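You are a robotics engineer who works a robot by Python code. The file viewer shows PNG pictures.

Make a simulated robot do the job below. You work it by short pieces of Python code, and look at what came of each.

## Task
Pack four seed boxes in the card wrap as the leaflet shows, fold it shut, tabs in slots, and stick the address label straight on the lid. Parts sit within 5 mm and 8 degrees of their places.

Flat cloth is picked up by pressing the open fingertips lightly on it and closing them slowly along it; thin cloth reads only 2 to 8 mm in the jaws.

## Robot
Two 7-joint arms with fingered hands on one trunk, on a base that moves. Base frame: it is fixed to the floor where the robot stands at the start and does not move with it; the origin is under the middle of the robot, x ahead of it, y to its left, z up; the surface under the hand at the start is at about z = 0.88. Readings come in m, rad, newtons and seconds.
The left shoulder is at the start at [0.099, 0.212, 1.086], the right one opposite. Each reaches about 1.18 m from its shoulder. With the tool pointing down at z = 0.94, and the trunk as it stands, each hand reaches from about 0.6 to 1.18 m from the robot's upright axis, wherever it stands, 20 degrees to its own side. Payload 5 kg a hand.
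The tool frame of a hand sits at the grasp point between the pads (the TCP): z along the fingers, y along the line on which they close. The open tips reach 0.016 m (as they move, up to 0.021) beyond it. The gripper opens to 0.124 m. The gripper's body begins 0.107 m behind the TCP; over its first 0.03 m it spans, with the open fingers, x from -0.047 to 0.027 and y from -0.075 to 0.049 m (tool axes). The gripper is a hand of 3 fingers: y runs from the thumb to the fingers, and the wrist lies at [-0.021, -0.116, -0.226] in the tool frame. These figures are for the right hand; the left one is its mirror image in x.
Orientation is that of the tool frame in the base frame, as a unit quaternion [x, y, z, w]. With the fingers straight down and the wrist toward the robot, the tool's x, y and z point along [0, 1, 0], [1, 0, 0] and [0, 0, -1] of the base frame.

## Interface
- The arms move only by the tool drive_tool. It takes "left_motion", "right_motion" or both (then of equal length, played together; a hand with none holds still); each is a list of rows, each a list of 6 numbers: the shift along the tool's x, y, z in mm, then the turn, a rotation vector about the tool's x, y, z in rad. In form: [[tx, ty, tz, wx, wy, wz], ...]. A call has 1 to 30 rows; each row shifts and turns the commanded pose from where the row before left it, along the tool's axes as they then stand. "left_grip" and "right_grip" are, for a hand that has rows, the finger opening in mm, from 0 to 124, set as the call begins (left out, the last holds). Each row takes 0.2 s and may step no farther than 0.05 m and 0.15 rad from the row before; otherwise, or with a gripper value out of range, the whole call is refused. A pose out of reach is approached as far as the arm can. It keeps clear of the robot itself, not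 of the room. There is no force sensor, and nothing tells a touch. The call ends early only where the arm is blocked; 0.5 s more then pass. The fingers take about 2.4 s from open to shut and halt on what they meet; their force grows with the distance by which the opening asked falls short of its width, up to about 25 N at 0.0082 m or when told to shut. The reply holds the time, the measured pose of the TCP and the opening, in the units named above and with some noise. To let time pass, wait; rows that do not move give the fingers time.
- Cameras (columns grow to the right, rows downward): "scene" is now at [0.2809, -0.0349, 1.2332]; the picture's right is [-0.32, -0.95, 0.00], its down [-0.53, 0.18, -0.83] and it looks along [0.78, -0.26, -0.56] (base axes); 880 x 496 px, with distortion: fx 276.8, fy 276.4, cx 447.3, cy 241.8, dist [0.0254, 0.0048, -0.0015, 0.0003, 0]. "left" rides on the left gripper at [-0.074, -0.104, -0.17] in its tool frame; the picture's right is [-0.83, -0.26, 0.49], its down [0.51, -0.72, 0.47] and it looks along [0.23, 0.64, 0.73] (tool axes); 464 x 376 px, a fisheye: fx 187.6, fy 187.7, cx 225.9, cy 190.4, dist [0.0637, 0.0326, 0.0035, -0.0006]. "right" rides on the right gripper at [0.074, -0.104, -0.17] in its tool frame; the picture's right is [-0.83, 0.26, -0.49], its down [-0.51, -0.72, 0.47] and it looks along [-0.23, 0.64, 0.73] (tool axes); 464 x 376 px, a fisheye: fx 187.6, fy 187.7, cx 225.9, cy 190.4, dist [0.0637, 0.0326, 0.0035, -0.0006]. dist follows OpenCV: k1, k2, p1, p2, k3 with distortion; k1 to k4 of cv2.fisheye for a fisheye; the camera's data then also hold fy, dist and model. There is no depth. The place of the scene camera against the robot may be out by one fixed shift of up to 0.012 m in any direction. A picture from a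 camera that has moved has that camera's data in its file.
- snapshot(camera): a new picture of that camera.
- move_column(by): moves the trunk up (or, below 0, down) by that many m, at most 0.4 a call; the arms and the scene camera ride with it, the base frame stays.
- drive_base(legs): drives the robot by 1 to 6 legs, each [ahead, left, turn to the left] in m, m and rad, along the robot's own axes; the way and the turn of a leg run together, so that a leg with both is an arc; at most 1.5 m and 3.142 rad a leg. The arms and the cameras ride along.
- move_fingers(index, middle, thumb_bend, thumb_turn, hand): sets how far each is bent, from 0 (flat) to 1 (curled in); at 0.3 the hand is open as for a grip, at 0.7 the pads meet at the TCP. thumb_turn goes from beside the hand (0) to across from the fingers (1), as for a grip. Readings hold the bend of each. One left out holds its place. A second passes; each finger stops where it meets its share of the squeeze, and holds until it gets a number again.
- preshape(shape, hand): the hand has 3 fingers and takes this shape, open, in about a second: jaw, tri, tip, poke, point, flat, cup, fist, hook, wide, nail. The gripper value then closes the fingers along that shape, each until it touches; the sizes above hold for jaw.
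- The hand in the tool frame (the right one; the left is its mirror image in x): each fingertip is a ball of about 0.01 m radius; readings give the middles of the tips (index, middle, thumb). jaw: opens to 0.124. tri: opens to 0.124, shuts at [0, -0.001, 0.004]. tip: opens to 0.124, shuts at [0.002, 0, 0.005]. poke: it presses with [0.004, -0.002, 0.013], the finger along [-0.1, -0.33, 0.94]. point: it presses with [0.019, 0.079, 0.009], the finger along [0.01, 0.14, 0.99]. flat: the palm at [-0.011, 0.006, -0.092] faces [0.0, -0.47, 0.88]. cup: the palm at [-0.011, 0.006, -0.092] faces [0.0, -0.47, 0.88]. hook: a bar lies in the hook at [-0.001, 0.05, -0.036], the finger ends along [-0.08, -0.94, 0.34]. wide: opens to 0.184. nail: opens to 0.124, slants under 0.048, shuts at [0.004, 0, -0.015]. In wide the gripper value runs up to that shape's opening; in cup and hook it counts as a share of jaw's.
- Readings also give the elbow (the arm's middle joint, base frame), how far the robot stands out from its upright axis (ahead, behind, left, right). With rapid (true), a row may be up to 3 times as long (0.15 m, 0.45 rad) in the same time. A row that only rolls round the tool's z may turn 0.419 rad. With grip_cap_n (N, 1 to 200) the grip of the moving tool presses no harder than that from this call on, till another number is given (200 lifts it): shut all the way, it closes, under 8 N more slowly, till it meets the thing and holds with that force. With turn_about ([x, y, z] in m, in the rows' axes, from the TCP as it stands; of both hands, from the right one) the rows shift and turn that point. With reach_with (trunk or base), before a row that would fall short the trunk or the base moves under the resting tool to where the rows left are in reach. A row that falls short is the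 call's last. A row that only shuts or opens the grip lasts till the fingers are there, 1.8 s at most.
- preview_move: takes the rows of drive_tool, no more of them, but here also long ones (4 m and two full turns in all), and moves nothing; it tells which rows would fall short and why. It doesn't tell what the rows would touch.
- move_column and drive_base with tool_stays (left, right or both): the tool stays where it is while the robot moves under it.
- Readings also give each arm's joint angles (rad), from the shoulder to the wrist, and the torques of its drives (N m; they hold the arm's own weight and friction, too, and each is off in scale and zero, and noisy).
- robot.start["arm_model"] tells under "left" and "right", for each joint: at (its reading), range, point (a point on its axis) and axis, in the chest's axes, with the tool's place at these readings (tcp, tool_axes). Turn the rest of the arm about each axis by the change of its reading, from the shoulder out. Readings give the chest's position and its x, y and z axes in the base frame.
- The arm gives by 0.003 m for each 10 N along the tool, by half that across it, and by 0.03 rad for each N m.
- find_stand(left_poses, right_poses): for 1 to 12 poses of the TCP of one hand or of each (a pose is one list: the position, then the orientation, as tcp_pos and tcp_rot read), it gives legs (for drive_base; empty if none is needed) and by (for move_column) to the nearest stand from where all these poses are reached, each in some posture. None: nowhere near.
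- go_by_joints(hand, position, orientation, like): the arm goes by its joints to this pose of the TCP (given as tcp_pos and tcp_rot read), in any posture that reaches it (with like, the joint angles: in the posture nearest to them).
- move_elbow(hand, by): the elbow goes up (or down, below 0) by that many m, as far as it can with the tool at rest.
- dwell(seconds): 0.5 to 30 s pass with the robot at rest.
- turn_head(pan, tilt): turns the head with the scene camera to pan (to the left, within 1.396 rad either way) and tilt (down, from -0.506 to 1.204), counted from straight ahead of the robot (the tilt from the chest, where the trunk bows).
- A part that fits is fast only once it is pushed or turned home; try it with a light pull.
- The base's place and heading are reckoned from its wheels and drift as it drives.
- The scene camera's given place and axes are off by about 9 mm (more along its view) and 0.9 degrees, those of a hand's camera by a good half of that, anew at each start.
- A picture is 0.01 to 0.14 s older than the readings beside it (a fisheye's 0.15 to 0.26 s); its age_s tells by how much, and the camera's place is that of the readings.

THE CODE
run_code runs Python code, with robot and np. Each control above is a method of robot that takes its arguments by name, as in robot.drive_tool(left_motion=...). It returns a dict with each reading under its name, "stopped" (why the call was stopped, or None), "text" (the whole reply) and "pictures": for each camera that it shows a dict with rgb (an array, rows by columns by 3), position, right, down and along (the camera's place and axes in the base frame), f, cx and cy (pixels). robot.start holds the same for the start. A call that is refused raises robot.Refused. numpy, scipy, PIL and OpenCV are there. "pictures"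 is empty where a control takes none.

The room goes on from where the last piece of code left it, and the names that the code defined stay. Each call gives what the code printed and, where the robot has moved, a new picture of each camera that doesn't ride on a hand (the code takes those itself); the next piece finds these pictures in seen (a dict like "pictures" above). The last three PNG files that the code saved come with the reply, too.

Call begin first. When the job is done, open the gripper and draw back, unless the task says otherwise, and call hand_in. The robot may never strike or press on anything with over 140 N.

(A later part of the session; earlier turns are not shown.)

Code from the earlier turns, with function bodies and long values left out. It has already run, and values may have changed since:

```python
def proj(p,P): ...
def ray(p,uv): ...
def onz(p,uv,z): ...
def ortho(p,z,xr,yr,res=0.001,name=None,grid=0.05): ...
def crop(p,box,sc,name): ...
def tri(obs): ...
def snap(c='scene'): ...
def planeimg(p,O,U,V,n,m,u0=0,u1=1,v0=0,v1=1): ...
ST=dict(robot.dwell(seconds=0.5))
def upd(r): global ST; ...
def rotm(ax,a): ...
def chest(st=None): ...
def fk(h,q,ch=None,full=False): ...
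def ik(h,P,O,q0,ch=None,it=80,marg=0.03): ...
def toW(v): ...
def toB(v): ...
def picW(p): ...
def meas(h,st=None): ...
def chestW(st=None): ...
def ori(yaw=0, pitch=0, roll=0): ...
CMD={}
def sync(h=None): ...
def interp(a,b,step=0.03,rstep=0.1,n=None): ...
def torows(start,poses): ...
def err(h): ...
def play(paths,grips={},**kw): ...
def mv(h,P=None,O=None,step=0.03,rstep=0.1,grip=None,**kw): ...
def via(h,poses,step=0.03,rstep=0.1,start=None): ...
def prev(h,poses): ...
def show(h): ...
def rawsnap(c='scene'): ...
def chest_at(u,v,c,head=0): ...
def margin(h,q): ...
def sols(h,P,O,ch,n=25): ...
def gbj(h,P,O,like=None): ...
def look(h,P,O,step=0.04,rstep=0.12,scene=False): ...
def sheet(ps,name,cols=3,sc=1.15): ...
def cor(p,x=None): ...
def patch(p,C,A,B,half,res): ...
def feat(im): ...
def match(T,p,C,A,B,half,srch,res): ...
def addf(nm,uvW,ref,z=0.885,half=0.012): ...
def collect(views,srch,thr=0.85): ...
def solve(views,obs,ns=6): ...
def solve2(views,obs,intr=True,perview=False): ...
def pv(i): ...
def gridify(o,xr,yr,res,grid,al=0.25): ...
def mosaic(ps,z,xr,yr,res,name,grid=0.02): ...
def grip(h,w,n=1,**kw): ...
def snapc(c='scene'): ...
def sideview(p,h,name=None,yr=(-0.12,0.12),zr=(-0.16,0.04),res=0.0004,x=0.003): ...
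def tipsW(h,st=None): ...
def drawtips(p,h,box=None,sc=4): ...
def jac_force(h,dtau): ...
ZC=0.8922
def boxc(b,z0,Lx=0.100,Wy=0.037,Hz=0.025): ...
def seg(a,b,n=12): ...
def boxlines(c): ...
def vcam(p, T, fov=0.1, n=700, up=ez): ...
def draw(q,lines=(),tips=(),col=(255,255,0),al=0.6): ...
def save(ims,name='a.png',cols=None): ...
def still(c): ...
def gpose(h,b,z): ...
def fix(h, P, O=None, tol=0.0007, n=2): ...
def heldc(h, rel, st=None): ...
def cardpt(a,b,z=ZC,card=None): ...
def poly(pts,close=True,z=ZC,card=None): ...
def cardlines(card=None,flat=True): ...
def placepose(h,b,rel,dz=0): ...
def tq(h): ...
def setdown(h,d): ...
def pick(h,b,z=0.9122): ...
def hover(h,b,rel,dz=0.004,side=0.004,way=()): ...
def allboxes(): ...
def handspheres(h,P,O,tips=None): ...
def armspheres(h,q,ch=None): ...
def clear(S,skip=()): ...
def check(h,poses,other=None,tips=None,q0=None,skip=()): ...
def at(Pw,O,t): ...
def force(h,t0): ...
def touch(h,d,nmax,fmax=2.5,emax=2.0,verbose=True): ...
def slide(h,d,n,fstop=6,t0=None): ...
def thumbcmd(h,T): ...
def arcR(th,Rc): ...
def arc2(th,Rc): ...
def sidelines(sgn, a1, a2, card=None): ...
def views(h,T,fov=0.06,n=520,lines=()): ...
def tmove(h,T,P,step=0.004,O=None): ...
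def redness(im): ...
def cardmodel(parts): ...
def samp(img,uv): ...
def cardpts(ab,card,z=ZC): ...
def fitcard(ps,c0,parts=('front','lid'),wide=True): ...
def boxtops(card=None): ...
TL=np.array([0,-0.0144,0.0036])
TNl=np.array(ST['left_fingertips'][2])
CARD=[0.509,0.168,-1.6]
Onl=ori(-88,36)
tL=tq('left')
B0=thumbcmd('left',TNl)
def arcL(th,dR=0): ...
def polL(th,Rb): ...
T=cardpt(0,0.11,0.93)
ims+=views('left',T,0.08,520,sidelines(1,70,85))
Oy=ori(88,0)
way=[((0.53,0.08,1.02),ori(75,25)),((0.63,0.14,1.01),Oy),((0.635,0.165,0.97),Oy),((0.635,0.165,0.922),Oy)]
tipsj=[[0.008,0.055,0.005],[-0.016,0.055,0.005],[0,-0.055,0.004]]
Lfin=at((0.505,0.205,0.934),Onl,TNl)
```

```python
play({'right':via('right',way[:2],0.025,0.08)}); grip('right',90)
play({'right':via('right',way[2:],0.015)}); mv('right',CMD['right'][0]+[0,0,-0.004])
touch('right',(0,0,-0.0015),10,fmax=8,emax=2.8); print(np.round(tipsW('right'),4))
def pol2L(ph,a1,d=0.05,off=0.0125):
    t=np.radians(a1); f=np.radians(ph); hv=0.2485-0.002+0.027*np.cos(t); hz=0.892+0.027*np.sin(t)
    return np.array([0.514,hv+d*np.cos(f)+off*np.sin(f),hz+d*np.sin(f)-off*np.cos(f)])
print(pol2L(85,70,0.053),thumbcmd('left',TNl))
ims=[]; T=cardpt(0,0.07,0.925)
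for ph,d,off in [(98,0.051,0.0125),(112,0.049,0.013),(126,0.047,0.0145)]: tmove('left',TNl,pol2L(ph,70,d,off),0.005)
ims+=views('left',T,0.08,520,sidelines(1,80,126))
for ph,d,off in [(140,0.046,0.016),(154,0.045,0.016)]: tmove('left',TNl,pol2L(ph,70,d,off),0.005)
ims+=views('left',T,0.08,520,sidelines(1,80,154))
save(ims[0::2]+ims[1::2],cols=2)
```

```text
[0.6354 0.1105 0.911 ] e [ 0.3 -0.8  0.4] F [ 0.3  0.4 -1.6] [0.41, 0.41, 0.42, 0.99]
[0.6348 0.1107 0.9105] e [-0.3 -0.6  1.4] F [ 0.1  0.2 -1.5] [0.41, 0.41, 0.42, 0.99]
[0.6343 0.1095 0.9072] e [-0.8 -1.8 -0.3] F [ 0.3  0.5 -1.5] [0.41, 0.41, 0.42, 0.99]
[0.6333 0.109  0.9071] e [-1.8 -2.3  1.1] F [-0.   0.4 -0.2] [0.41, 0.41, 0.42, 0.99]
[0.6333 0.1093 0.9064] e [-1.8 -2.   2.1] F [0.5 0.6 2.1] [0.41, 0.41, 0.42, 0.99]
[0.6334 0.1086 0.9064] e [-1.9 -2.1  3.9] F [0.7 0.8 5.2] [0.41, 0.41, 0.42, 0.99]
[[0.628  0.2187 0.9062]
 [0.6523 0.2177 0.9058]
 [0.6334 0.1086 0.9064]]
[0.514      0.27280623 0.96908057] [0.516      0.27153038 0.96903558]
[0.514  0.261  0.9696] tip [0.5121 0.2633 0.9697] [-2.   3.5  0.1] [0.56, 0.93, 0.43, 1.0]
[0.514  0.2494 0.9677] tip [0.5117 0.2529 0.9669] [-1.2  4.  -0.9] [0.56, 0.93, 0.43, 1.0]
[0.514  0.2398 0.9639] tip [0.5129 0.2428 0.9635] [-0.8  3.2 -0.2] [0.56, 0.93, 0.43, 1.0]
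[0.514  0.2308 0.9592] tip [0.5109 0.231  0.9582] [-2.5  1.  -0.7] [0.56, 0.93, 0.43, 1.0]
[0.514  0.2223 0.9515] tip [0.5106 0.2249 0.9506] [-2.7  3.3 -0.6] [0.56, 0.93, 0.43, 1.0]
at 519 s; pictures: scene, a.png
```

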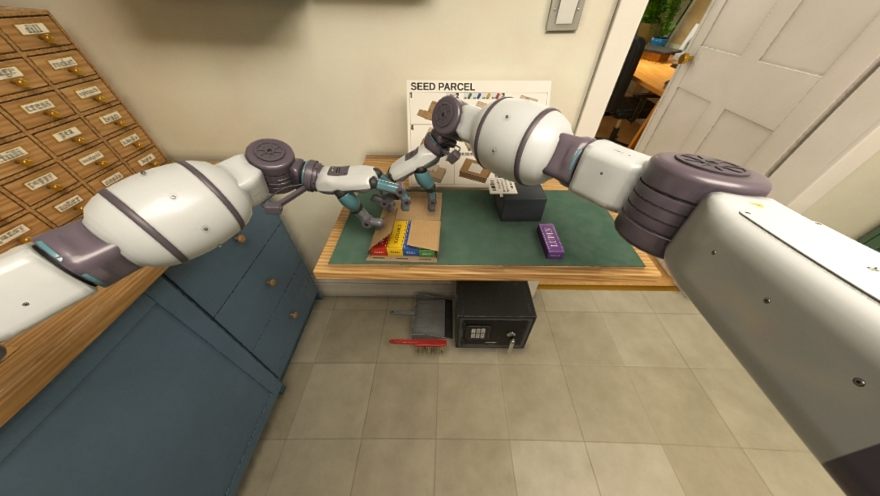

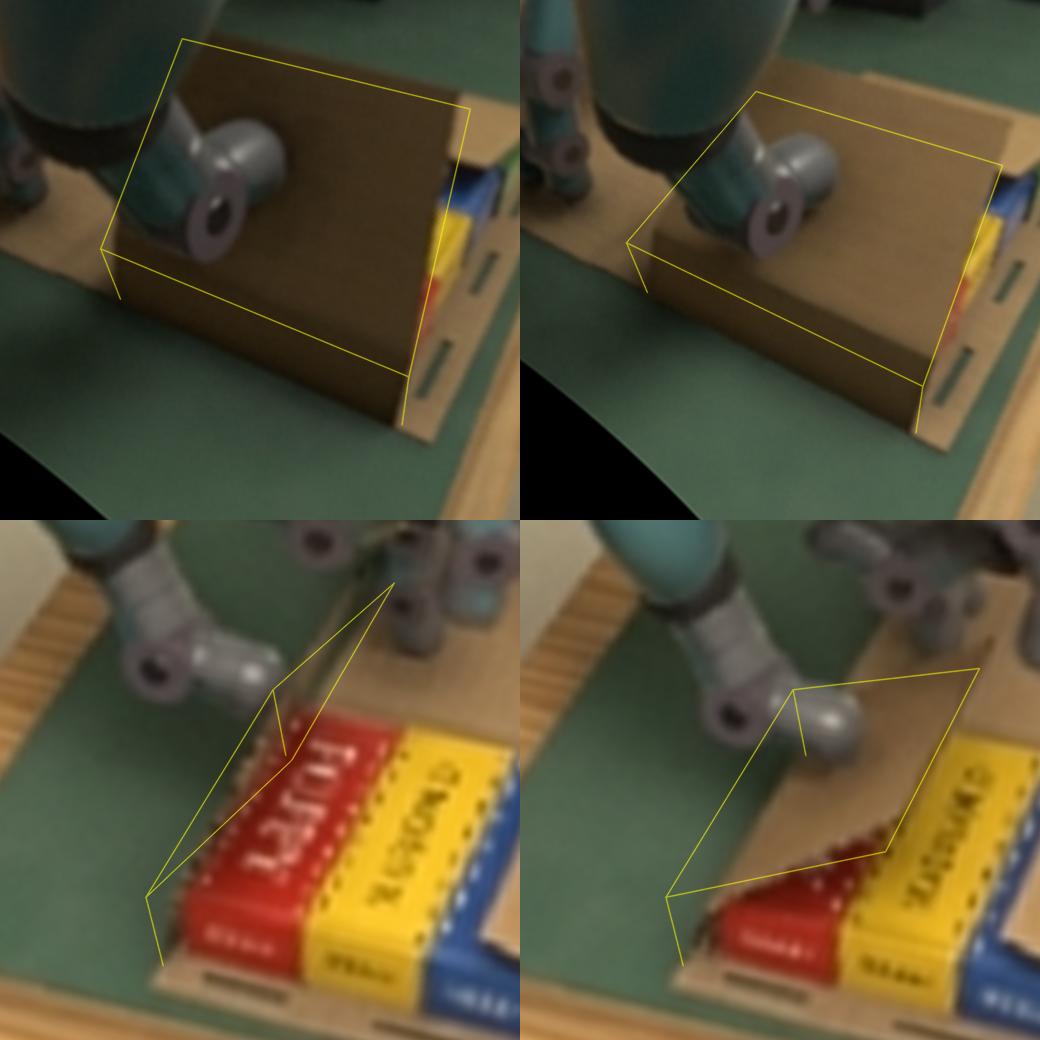

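```python
On2=ori(-88,18); ims=[]
tmove('left',TNl,(0.514,0.208,0.946),0.004,ori(-88,27)); tmove('left',TNl,(0.514,0.200,0.939),0.003,On2)
print(np.round(tipsW('left'),4))
touch('left',(0,0,-0.0012),8,fmax=2,emax=1.2)
ims+=views('left',T,0.08,520,sidelines(1,90,180))
slide('left',(0,0.003,0),4,fstop=10)
ims+=views('left',T,0.08,520,sidelines(1,90,180))
save(ims[0::2]+ims[1::2],cols=2)
```

```text
[0.514 0.208 0.946] tip [0.512  0.2102 0.9445] [-1.2  3.2 -0.9] [0.56, 0.93, 0.44, 1.0]
[0.514 0.2   0.939] tip [0.5124 0.2018 0.9371] [-1.   2.1 -1.7] [0.56, 0.93, 0.43, 1.0]
[[0.5146 0.1275 0.9588]
 [0.5281 0.1829 0.9933]
 [0.5124 0.2018 0.9371]]
[0.5152 0.2008 0.9344] e [ 1.1 -1.2 -0.9] F [ 0.4 -0.9  0. ] [0.56, 0.93, 0.43, 1.0]
[0.5136 0.2012 0.9328] e [-0.5 -0.8 -1.3] F [ 1.1 -0.8  0.1] [0.56, 0.93, 0.43, 1.0]
[0.5113 0.2028 0.9337] e [-0.8  0.9 -0.5] F [ 0.7 -0.1  1.3] [0.56, 0.93, 0.44, 1.0]
[0.5122 0.2012 0.9341] e [ 0.2 -0.6  1. ] F [ 0.3 -0.6  1.7] [0.56, 0.93, 0.44, 1.0]
[0.5116 0.203  0.9314] e [-0.4  1.2 -0.5] F [ 0.2 -0.3  2.8] [0.56, 0.93, 0.43, 1.0]
[0.5128 0.2021 0.9319] e [-0.7  0.5  0.6] F [-0.  -0.5  3.1] [0.56, 0.93, 0.43, 1.0]
[0.513  0.2034 0.9313] e [-1.3  2.7 -1.4] F [ 0.7 -1.2 -1.5] [0.56, 0.93, 0.43, 1.0]
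[0.5133 0.2061 0.9313] e [-0.2  2.5  0.1] F [ 0.4 -0.8 -1.7] [0.56, 0.93, 0.43, 1.0]
[0.5134 0.2109 0.9313] e [-1.6  2.7 -0.9] F [ 0.1  0.  -2.4] [0.56, 0.93, 0.42, 1.0]
[0.5127 0.2135 0.9327] e [-1.8  3.5 -0.9] F [ 0.2  0.1 -3.3] [0.56, 0.93, 0.42, 1.0]
at 530 s; pictures: scene, a.png
```

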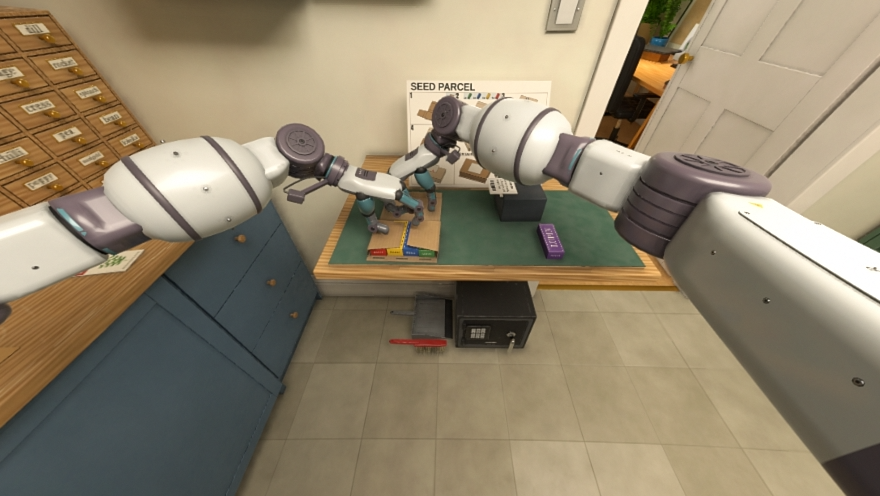

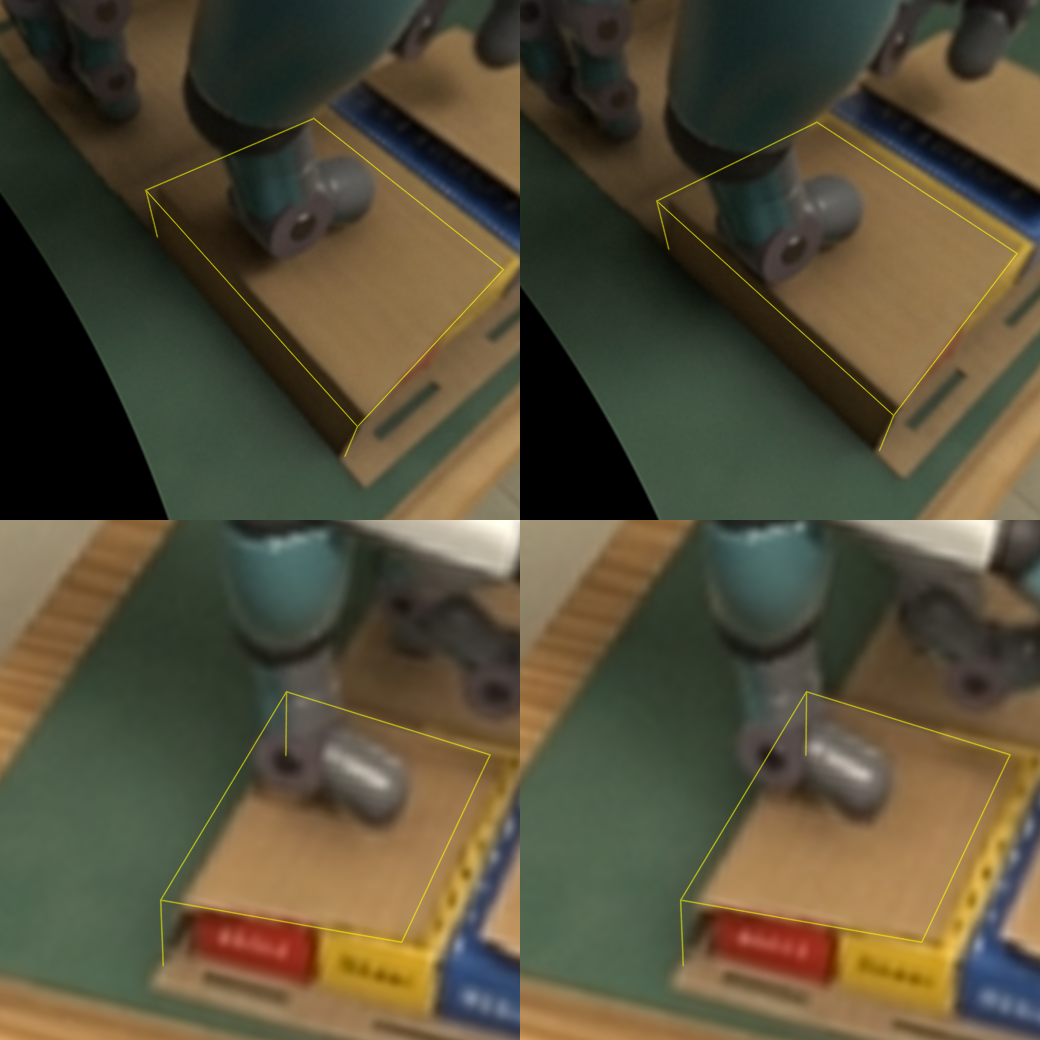

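```python
tmove('left',TNl,(0.514,0.225,0.955),0.005); tmove('left',TNl,(0.514,0.27,0.99),0.01); tmove('left',TNl,(0.52,0.33,0.99),0.015)
upd(robot.dwell(seconds=2))
qs=snapc(); ql=snapc('left'); qr=snapc('right'); print(fitcard([qs],CARD,('front',),False),fitcard([ql],CARD,('front',),False))
save([draw(vcam(x,cardpt(0,0,0.92),0.12),cardlines(flat=False)+boxtops()+sidelines(1,78,140),[]) for x in (qs,ql)])
```

```text
[0.514 0.225 0.955] tip [0.5113 0.2288 0.9517] [-2.1  4.5 -2.1] [0.56, 0.93, 0.42, 1.0]
[0.514 0.27  0.99 ] tip [0.5117 0.2725 0.989 ] [-1.7  3.2  0.2] [0.56, 0.93, 0.42, 1.0]
[0.52 0.33 0.99] tip [0.5182 0.3322 0.9896] [-1.3  2.9  0.8] [0.56, 0.93, 0.42, 1.0]
[0.5098, 0.1674, -2.5519] [0.5089, 0.1691, -1.6564]
at 537 s; pictures: scene, a.png
```

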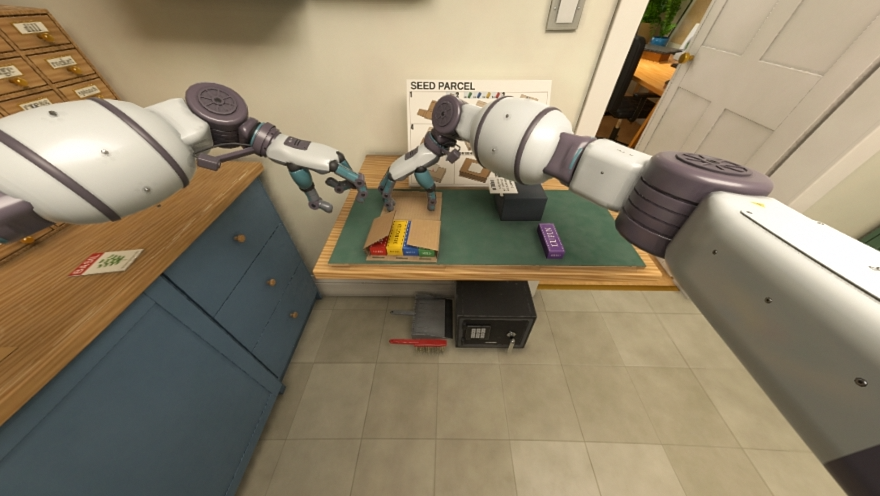

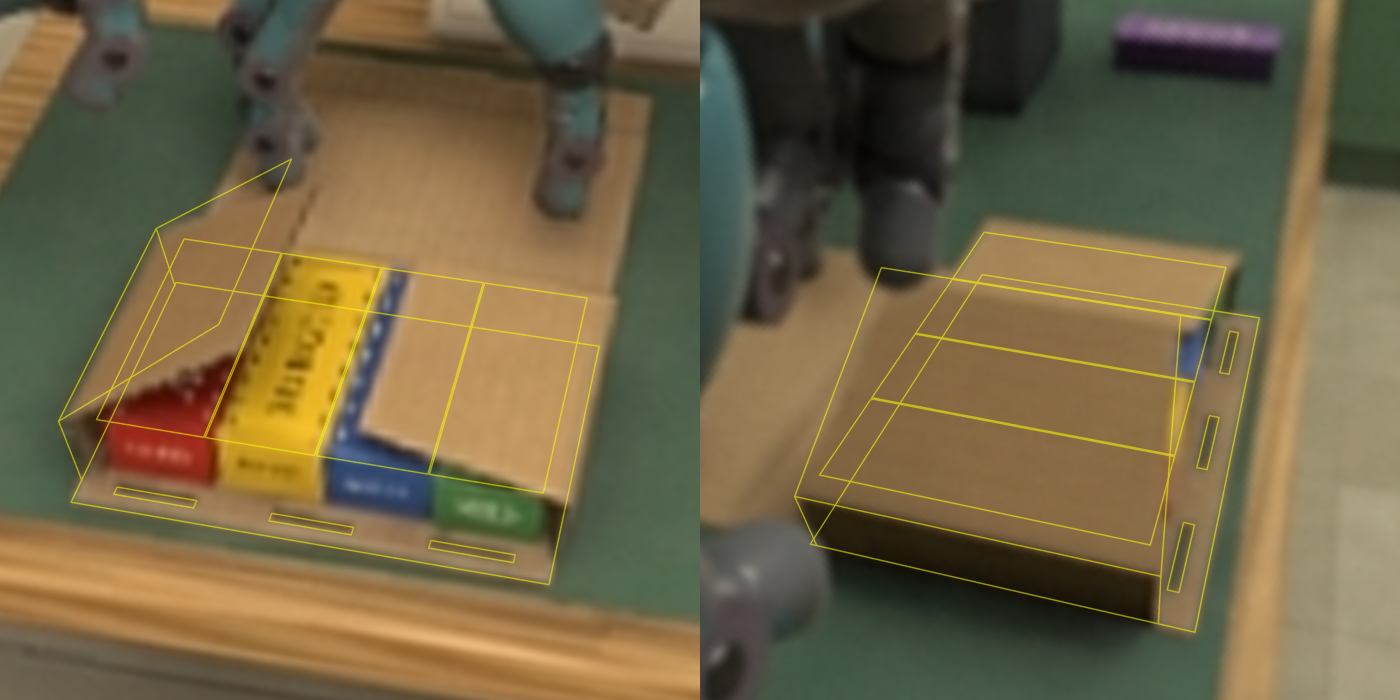

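```python
mv('right',CMD['right'][0]+[0,0,0.02],step=0.008); mv('right',(0.62,0.13,1.02),step=0.025); 
play({'right':via('right',[((0.53,0.08,1.04),ori(75,28))],0.025,0.08)},{'right':10}); grip('right',None,n=3)
qs=still('scene'); ql=snapc('left'); CARD=fitcard([qs],CARD,('front','lid'),False); print(CARD,fitcard([ql],CARD,('front','lid'),False))
Ohr=ori(72,28)
wayR=[at((0.50,0.197,0.99),Ohr,TL),at((0.50,0.197,0.94),Ohr,TL)]
check('right',via('right',wayR))
TI=np.array(ST['left_fingertips'][0]); print(TI,cardpt(0.2235,0.056))
Oi=ori(-3,-28)
wayL=[((0.60,0.33,1.03),ori(-45,0)),((0.70,0.27,1.02),ori(-10,-15)),at((0.757,0.222,0.96),Oi,TI),at((0.757,0.222,0.903),Oi,TI)]
check('left',via('left',wayL),other=np.vstack([handspheres('right',*wayR[-1])])); print(prev('left',wayL)[:300])
```

```text
[0.51, 0.1675, -2.3493] [0.5081, 0.1667, -1.8904]
right ikerr 0.0000 margin 0.73 {'table': 0.038, 'pack': 0.01, 'other': 0.001} q [ 1.77  0.61 -1.47  1.75  1.58 -0.43 -0.28]
[-0.0024  0.0373 -0.006 ] [0.73560767 0.21429132 0.8922    ]
left ikerr 0.0001 margin 0.60 {'table': 0.003, 'leaf': 0.018, 'other': 0.012} q [ 2.01  0.31 -1.62  0.74  1.52 -1.35  0.38]
every row is in reach
left fingertips at the last pose, as now bent (base frame): [[0.789, 0.029, 0.903], [0.78, 0.048, 0.966], [0.724, 0.05, 0.941]]
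at 543 s; pictures: scene
```

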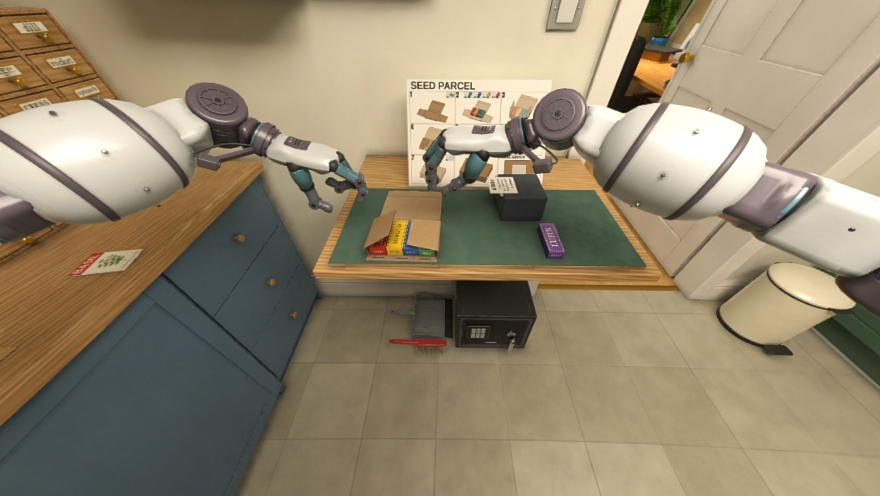

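```python
CARD=[0.509,0.1672,-2.0]
wayL[2]=at((0.749,0.222,0.96),Oi,TI)
play({'left':via('left',wayL[:3],0.025,0.08)}); fix('left',wayL[2][0]); show('left')
check('right',via('right',wayR))
play({'right':via('right',wayR[:1],0.02)}); fix('right',wayR[0][0],n=1); mv('right',CMD['right'][0]+[0,0,-0.05],step=0.006)
touch('right',(0,0,-0.0015),10,fmax=6,emax=2.8)
mv('left',CMD['left'][0]+[0,0,-0.048],step=0.01); print(np.round(tipsW('left'),4))
q=still('left'); qs=snapc()
save([draw(vcam(x,(0.735,0.215,0.90),0.07),cardlines(),['left']) for x in (q,qs)])
```

```text
left P [0.7113 0.2262 0.9719] err [-2.1  3.4 -0.2] [ 0.05 -0.18  0.14] w 0.0578 q [2.047, 0.347, -1.583, 0.813, 1.511, -1.414, 0.421] elb [0.306 0.411 1.227]
right ikerr 0.0000 margin 0.74 {'table': 0.039, 'pack': 0.01} q [ 1.76  0.61 -1.48  1.75  1.59 -0.42 -0.3 ]
[0.5012 0.1961 0.9355] e [ 1.5  1.  -1. ] F [ 0.3  0.1 -0.4] [0.67, 0.67, 0.67, 1.0]
[0.4993 0.1951 0.9348] e [-0.4  0.  -0.2] F [ 0.  -0.2  0.3] [0.67, 0.67, 0.67, 1.0]
[0.4988 0.1942 0.9348] e [-0.9 -0.9  1.3] F [-0.1 -0.5  0.7] [0.67, 0.67, 0.66, 1.0]
[0.4998 0.195  0.9324] e [ 0.1 -1.5  0.4] F [ 0.6 -0.2  2.2] [0.67, 0.67, 0.67, 1.0]
[0.4998 0.1948 0.933 ] e [-0.3 -1.9  1.1] F [ 0.7 -1.2  3.7] [0.67, 0.67, 0.67, 1.0]
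[0.4996 0.1948 0.933 ] e [-0.6 -1.8  2.6] F [ 0.5 -0.7  5.8] [0.67, 0.67, 0.67, 1.0]
[0.4997 0.194  0.9323] e [-0.3 -1.5  3.6] F [ 0.1 -2.4  8.5] [0.67, 0.67, 0.66, 1.0]
[[0.7478 0.2224 0.9122]
 [0.7351 0.2384 0.9757]
 [0.6801 0.2263 0.9495]]
at 561 s; pictures: scene, a.png
```

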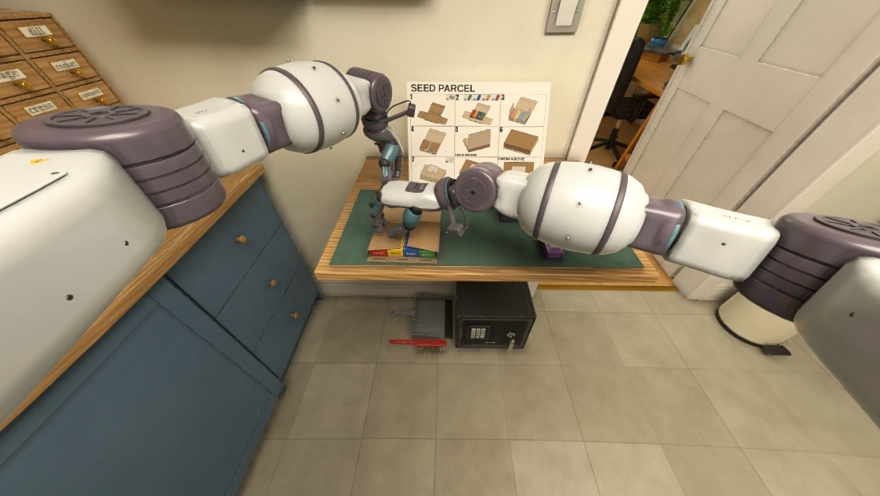

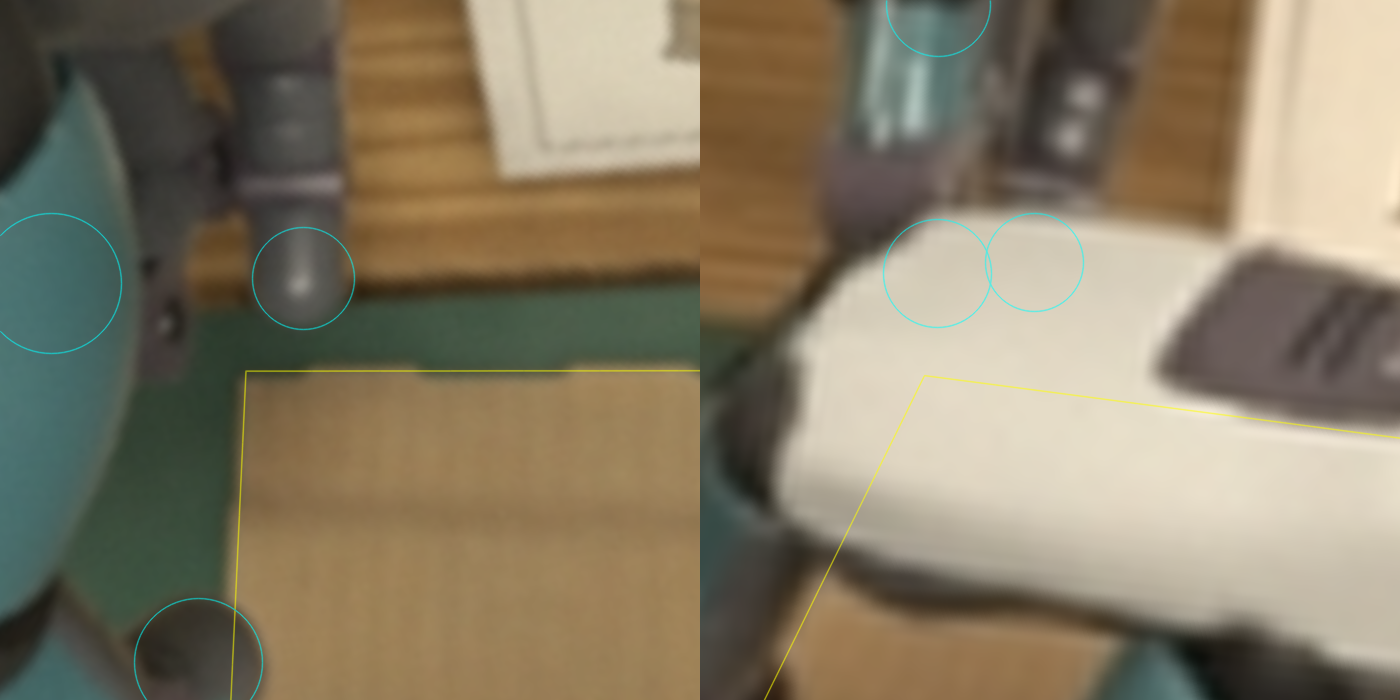

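```python
TIPN={'left':0,'right':2}
def force(h,t0):
    p,o,pts,axs=fk(h,ST[h+'_joint angles'],chestW(),True)
    J=np.cross(axs,tipsW(h)[TIPN[h]]-pts); w=1/np.array([1,1,0.7,0.6,0.25,0.2,0.2])
    return -np.linalg.lstsq(J*w[:,None],(tq(h)-t0)*w,rcond=None)[0]
def touch(h,d,nmax,fmax=2.5,emax=2.0,verbose=True):
    d=np.asarray(d,float); u=d/np.linalg.norm(d)
    mv(h,CMD[h][0]+d); t0=tq(h); e0=err(h)[0]
    for k in range(nmax):
        mv(h,CMD[h][0]+d); f=force(h,t0); e=err(h)[0]-e0
        if verbose: print(np.round(tipsW(h)[TIPN[h]],4),'e',np.round(e,1),'F',np.round(f,1),ST[h+'_bend'])
        if (-f@u>fmax and -e@u>0.3) or -f@u>fmax+1.5 or -e@u>emax+1.2: return True
    return False
def slide(h,d,n,fstop=6,t0=None):
    d=np.asarray(d,float); u=d/np.linalg.norm(d); t0=tq(h) if t0 is None else t0
    for k in range(n):
        mv(h,CMD[h][0]+d); f=force(h,t0)
        print(np.round(tipsW(h)[TIPN[h]],4),'e',err(h)[0],'F',np.round(f,1),ST[h+'_bend'])
        if -f@u>fstop: break
    return t0
def tmove(h,T,P,step=0.004,O=None):
    O=CMD[h][1] if O is None else O
    mv(h,*at(P,O,T),step=step); print(np.round(P,4),'tip',np.round(tipsW(h)[TIPN[h]],4),err(h)[0],ST[h+'_bend'])
mv('left',CMD['left'][0]+[0.001,-0.004,-0.002]); tL=tq('left')
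touch('left',(0,0,-0.001),12,fmax=1.5,emax=1.2)
q=still('left'); save([draw(vcam(q,(0.735,0.215,0.90),0.05),[],[])])
```

```text
[0.7476 0.2184 0.908 ] e [-0.5 -0.1  0.8] F [-0.1  0.2  1.5] [0.56, 0.93, 0.42, 1.0]
at 564 s; pictures: scene, a.png
```

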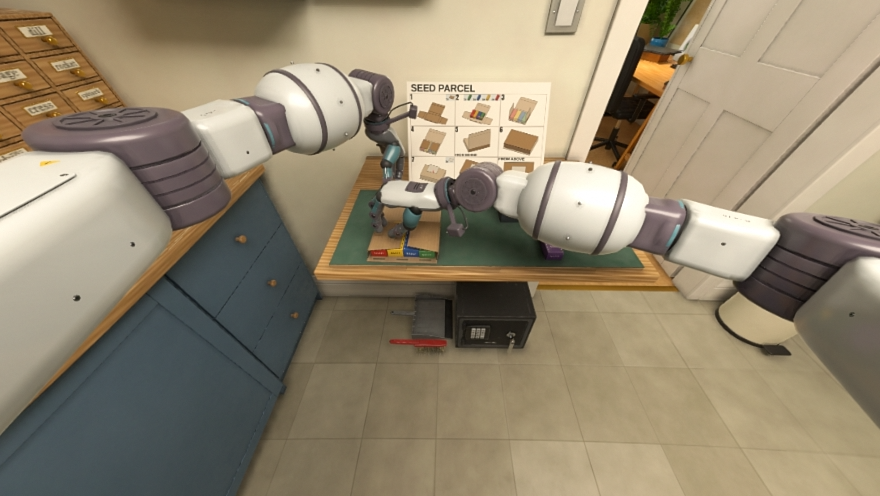

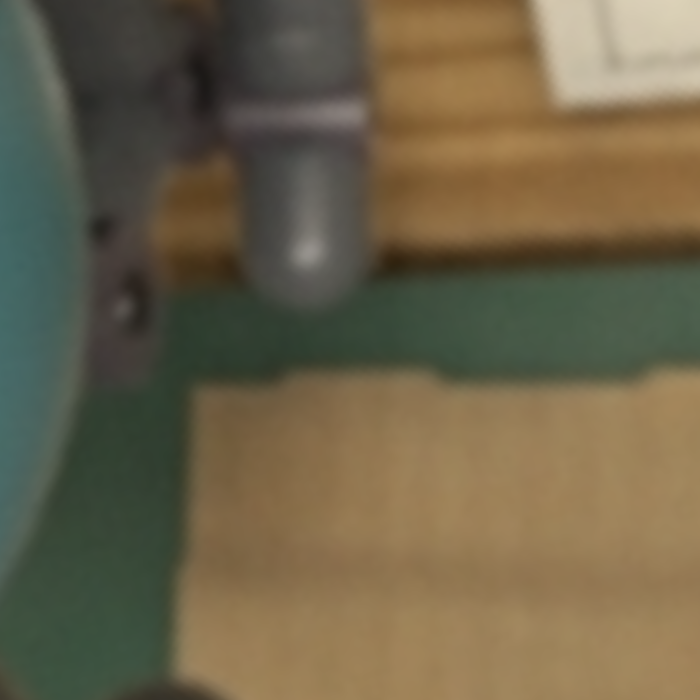

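```python
touch('left',(0,0,-0.001),9,fmax=2.0,emax=1.5)
print(np.round(force('left',tL),1),err('left'))
```

```text
[0.7489 0.2184 0.9061] e [ 0.6  0.  -0.8] F [-0.1 -0.3  0. ] [0.56, 0.93, 0.42, 1.0]
[0.7476 0.2184 0.9056] e [-0.8  0.1 -0.3] F [-0.3  0.2  0.8] [0.56, 0.93, 0.42, 1.0]
[0.7483 0.2183 0.9038] e [ 0.   0.  -1.1] F [-0.4 -0.1  0. ] [0.56, 0.93, 0.42, 1.0]
[0.7479 0.2188 0.9038] e [-0.4  0.5 -0.1] F [-0.  -0.2  0.4] [0.56, 0.93, 0.42, 1.0]
[0.7485 0.2187 0.9038] e [0.2 0.3 0.9] F [-0.3  0.  -0.1] [0.56, 0.93, 0.42, 1.0]
[0.7492 0.2177 0.9036] e [ 0.3 -0.7  0.5] F [-0.8  0.3  2.6] [0.57, 0.93, 0.42, 1.0]
[-0.   0.5  1.7] (array([-1.4,  3.1,  1.5]), array([ 0.05, -0.18,  0.14]))
at 569 s; pictures: scene
```

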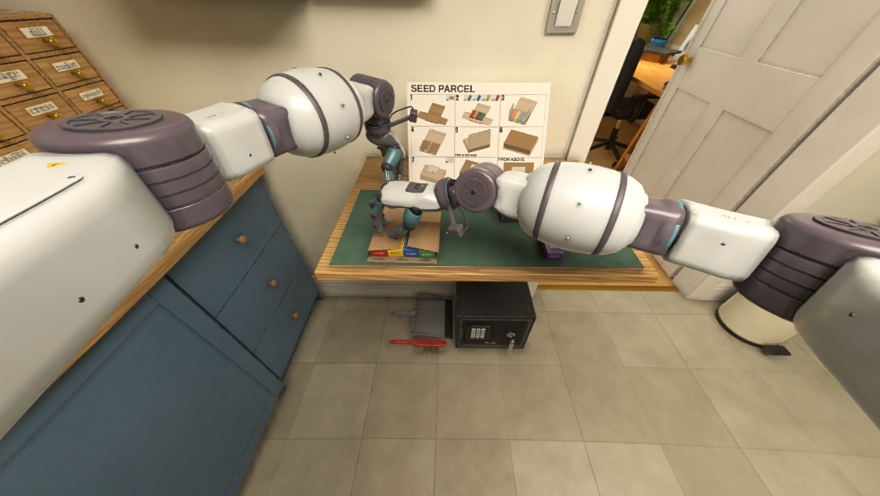

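```python
mv('left',CMD['left'][0]+[-0.0015,0,0.0004])
tL=slide('left',(-0.0015,0,0),9,fstop=3.8)
q=still('left'); save([draw(vcam(q,(0.725,0.215,0.90),0.05),cardlines(),[])])
```

```text
[0.7484 0.2193 0.9007] e [-0.2  3.4  0.4] F [0.8 0.4 1.3] [0.56, 0.93, 0.42, 1.0]
[0.7477 0.2188 0.9022] e [-0.4  3.2  1.3] F [ 2.5 -0.2  2.2] [0.55, 0.93, 0.42, 1.0]
[0.7471 0.2193 0.9016] e [0.9 3.6 0.2] F [ 2.  -0.2  0.3] [0.56, 0.93, 0.42, 1.0]
[0.7439 0.2194 0.9019] e [-0.8  3.7  0.5] F [2.2 0.3 0.1] [0.56, 0.93, 0.42, 1.0]
[0.7432 0.2188 0.902 ] e [0.  3.1 0.6] F [2.  0.1 0. ] [0.56, 0.93, 0.42, 1.0]
[0.7421 0.22   0.9019] e [0.4 4.3 0.5] F [2.2 0.5 0.6] [0.56, 0.93, 0.42, 1.0]
[0.7402 0.2182 0.9025] e [-0.   2.5  1.1] F [2.1 0.4 0.5] [0.56, 0.93, 0.42, 1.0]
[0.7386 0.2181 0.9026] e [0.8 2.4 1. ] F [2.8 0.6 1.2] [0.55, 0.93, 0.42, 1.0]
[0.7391 0.2183 0.9019] e [1.6 2.9 2.2] F [4.1 0.4 1.2] [0.55, 0.93, 0.42, 1.0]
at 575 s; pictures: scene, a.png
```

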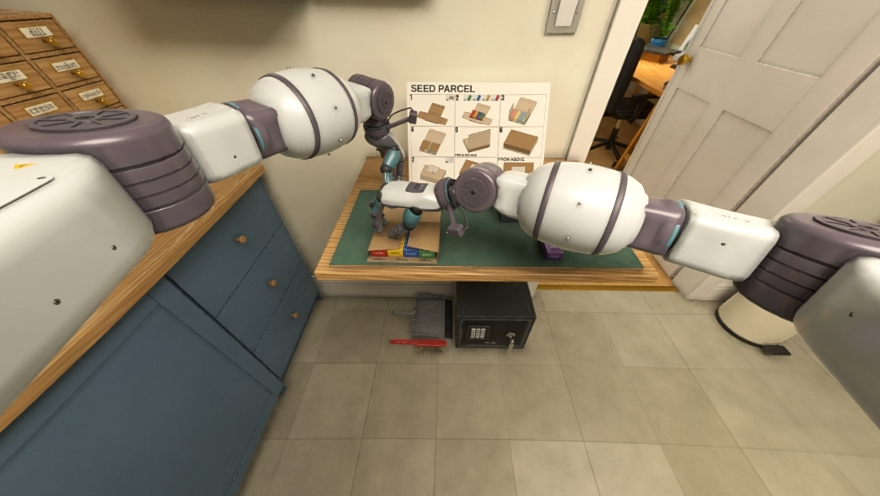

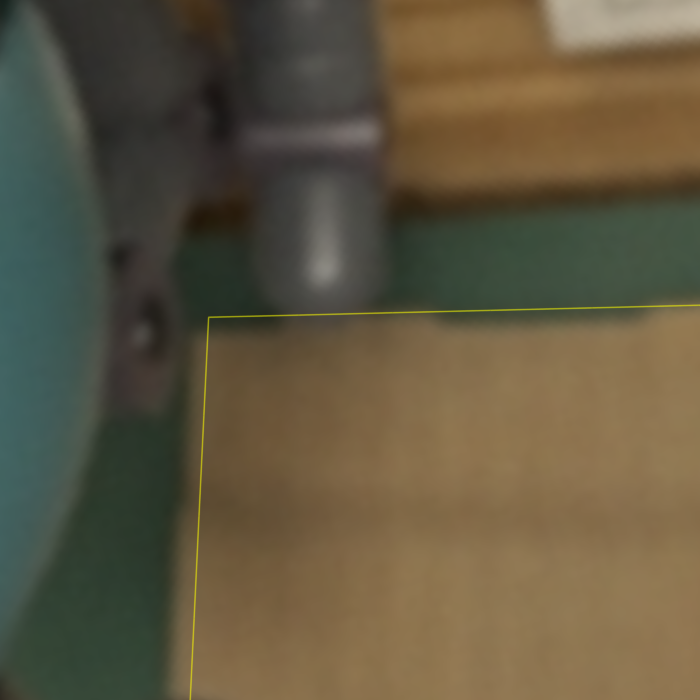

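```python
mv('left',CMD['left'][0]+[-0.0012,0,0]); print(np.round(force('left',tL),1))
TI=np.array(ST['left_fingertips'][0]); B0=thumbcmd('left',TI); print(B0)
def arc3(ph,dR=0):
    t=np.radians(ph); return B0+np.array([(0.0295-dR)*np.cos(t)-0.0295,0,0.0012+(0.0295-dR)*np.sin(t)])
for ph in (5,12,20,30):
    tmove('left',TI,arc3(ph),0.002); print(np.round(force('left',tL),1))
q=still('left'); save([draw(vcam(q,(0.715,0.2,0.90),0.06),cardlines(),[])])
```

```text
[6.2 0.2 0.1]
[0.73684837 0.21570069 0.90120747]
[0.7367 0.2157 0.905 ] tip [0.7375 0.2193 0.9023] [ 1.7  3.9 -1. ] [0.55, 0.93, 0.42, 1.0]
[ 6.8  0.4 -3. ]
[0.7362 0.2157 0.9085] tip [0.737  0.2198 0.9068] [ 2.3  3.8 -1.5] [0.56, 0.93, 0.42, 1.0]
[ 8.1  1.4 -2.7]
[0.7351 0.2157 0.9125] tip [0.7366 0.2197 0.9112] [ 2.3  3.9 -1.4] [0.55, 0.93, 0.42, 1.0]
[ 9.3  1.2 -2.5]
[0.7329 0.2157 0.9172] tip [0.7314 0.2194 0.9168] [ 1.3  3.4 -1.6] [0.57, 0.93, 0.42, 1.0]
[ 7.   1.1 -2.2]
at 579 s; pictures: scene, a.png
```

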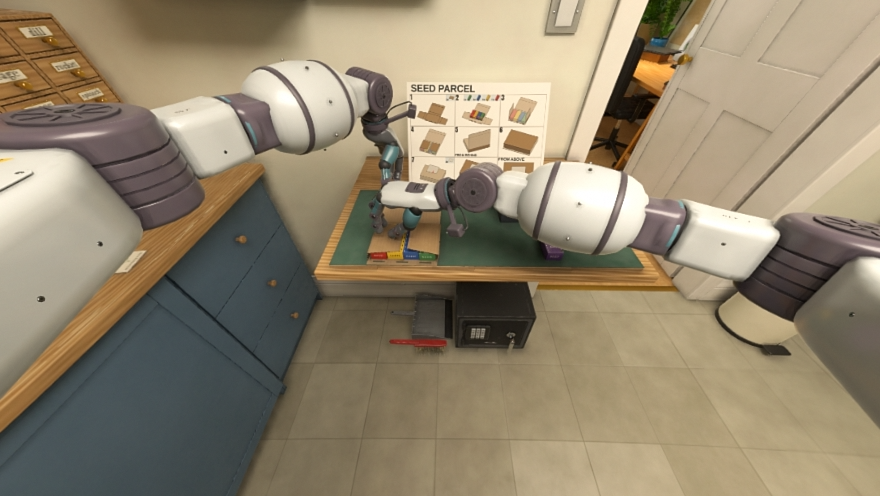

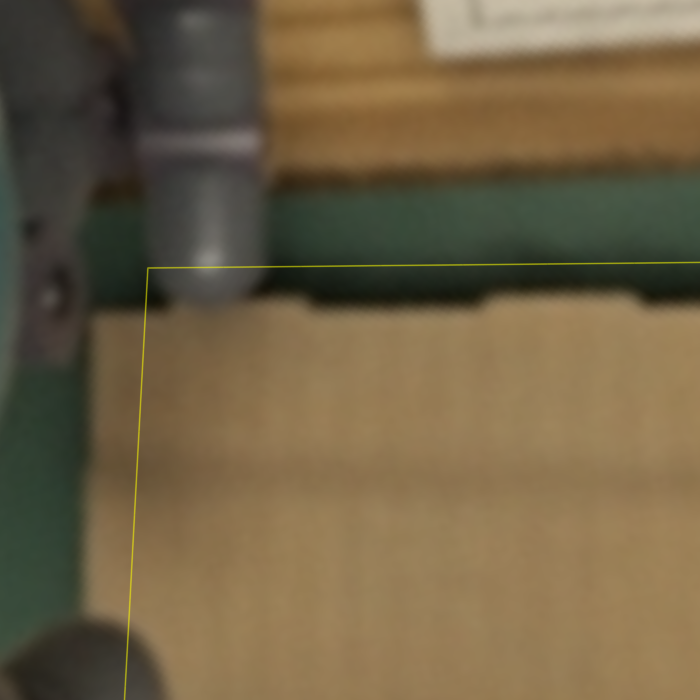

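```python
def lidlines(a1,a2,a3,card=None):
    # absolute angles of back wall, lid, front wall (0 flat away from the robot)
    pts=[(0.054,ZC)]
    for L_,a in ((0.0285,a1),(0.111,a2),(0.0275,a3)):
        pts.append((pts[-1][0]+L_*np.cos(np.radians(a)),pts[-1][1]+L_*np.sin(np.radians(a))))
    out=[poly([(a,0.081,z) for a,z in pts]+[(a,-0.081,z) for a,z in pts[::-1]],False,card=card)]
    for a,z in pts[1:3]: out.append(poly([(a,0.081,z),(a,-0.081,z)],False,card=card))
    return out
qs=snapc(); qr=snapc('right'); print(fitcard([qs],CARD,('front',),False),fitcard([qr],CARD,('front',),False))
save([draw(vcam(x,cardpt(0.1,0,0.90),0.16),cardlines(flat=False)+lidlines(5,5,8),[]) for x in (q,qs,qr)],cols=2)
```

```text
[0.5128, 0.1598, -4.0127] [0.5115, 0.1635, -2.3575]
at 579 s; pictures: a.png
```

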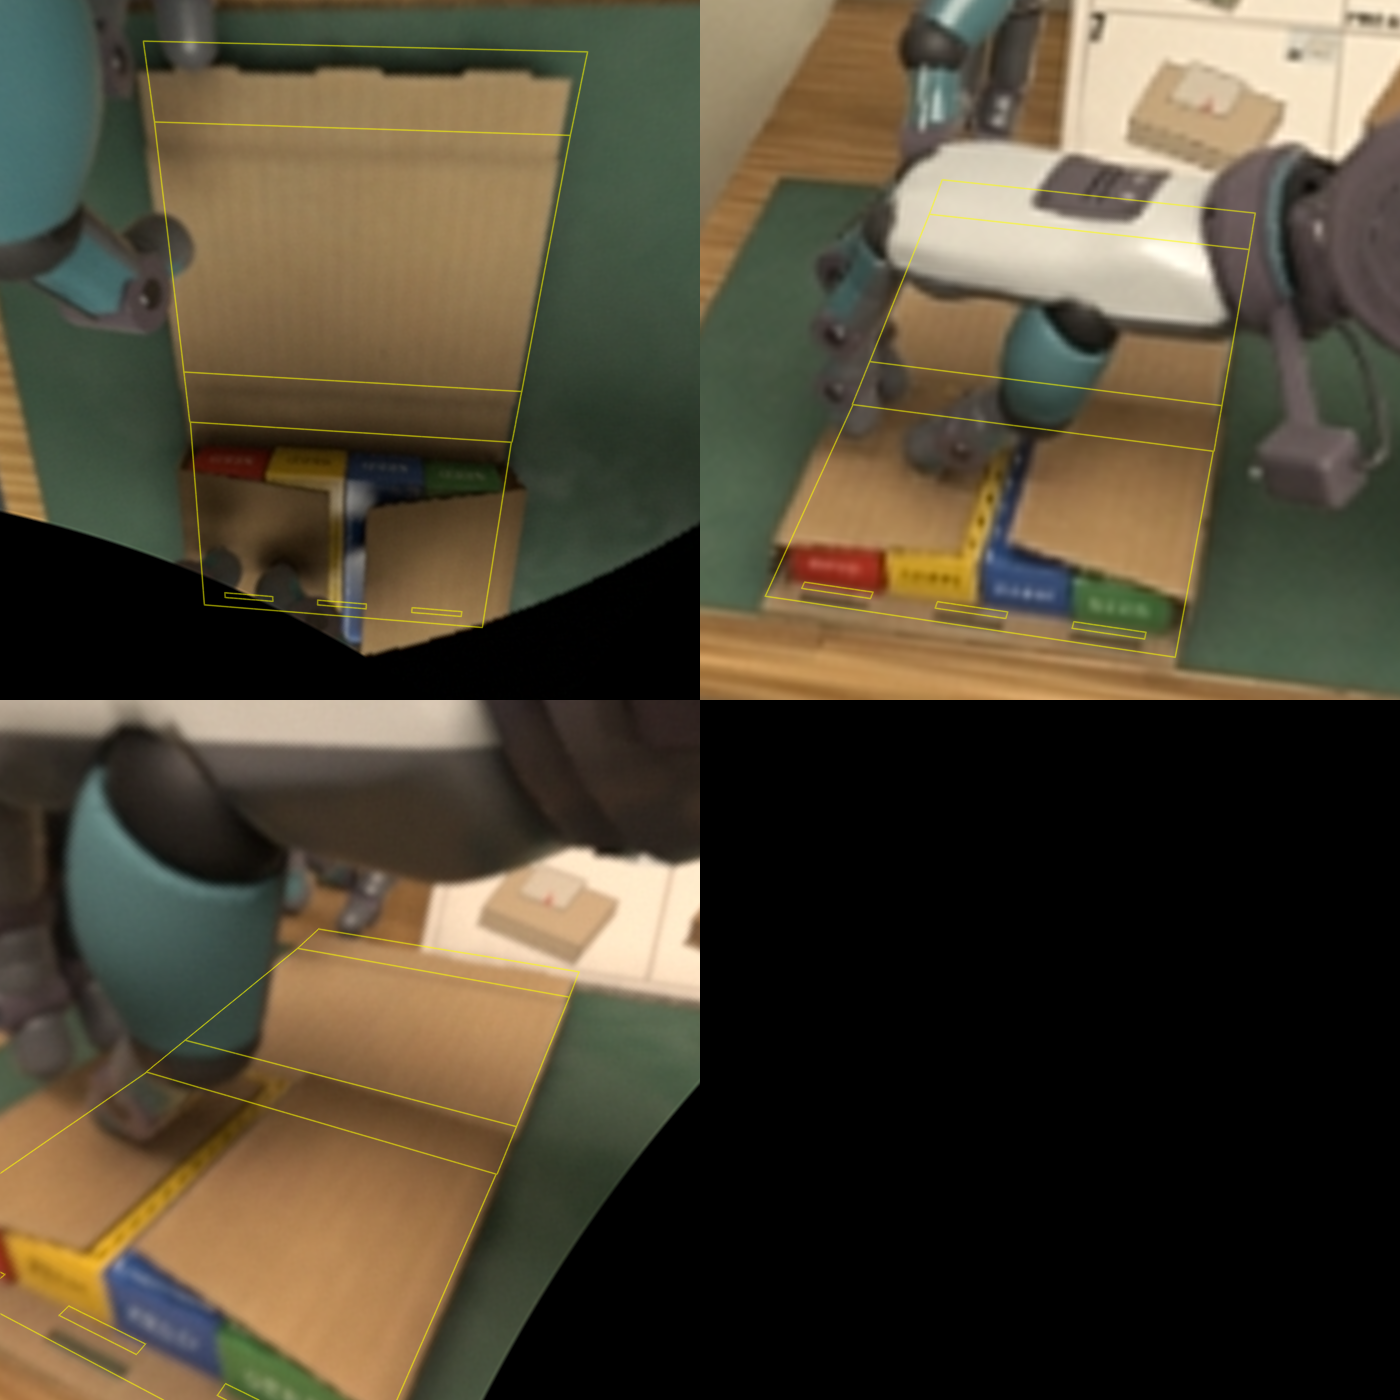

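```python
mv('right',CMD['right'][0]+[0,0,-0.0012])
H2=np.array([0.586,0.893]); OFF=np.array([0.0035,0.011])
Bc=thumbcmd('left',TI); e=Bc[[0,2]]-OFF-H2; R2=np.linalg.norm(e); print(R2,np.degrees(np.arctan2(e[1],e[0])))
def arcLid(ph,dR=0):
    t=np.radians(ph); c=H2+OFF+(R2-dR)*np.array([np.cos(t),np.sin(t)]); return np.array([c[0],0.2157,c[1]])
check('left',[at(arcLid(ph),Oi,TI) for ph in range(10,65,5)])
for ph,dR in ((9,-0.0005),(14,-0.0005),(19,-0.0005),(25,0),(31,0)):
    tmove('left',TI,arcLid(ph,dR),0.004); print(np.round(force('left',tL),1))
CARD=[0.502,0.168,-0.5]
q=still('left'); qr=snapc('right')
save([draw(vcam(x,cardpt(0.1,0,0.92),0.16),cardlines(flat=False)+lidlines(0,31,35),[]) for x in (q,qr)],cols=2)
```

```text
0.14399849700704884 5.242556321216369
left ikerr 0.0002 margin 0.49 {'table': 0.03, 'leaf': 0.031} q [ 2.12  0.55 -1.55  1.26  1.51 -1.51  0.66]
[0.7322 0.2157 0.9266] tip [0.729  0.2197 0.9263] [-1.5  3.6 -0.5] [0.57, 0.93, 0.42, 1.0]
[ 2.9  0.6 -2.9]
[0.7297 0.2157 0.939 ] tip [0.7273 0.2198 0.9378] [-0.7  3.7 -1.3] [0.56, 0.93, 0.42, 1.0]
[ 0.6  0.4 -2.3]
[0.7261 0.2157 0.951 ] tip [0.7232 0.2188 0.9491] [-1.8  3.  -1.6] [0.56, 0.93, 0.42, 1.0]
[ 0.5  0.3 -2.7]
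[0.72   0.2157 0.9649] tip [0.7174 0.2208 0.9637] [-1.4  4.9 -0.8] [0.56, 0.93, 0.42, 1.0]
[ 0.6  0.6 -2.2]
[0.7129 0.2157 0.9782] tip [0.7095 0.2203 0.9773] [-2.2  4.4 -0.5] [0.56, 0.93, 0.42, 1.0]
[ 0.7  0.8 -2.3]
at 586 s; pictures: scene, a.png
```

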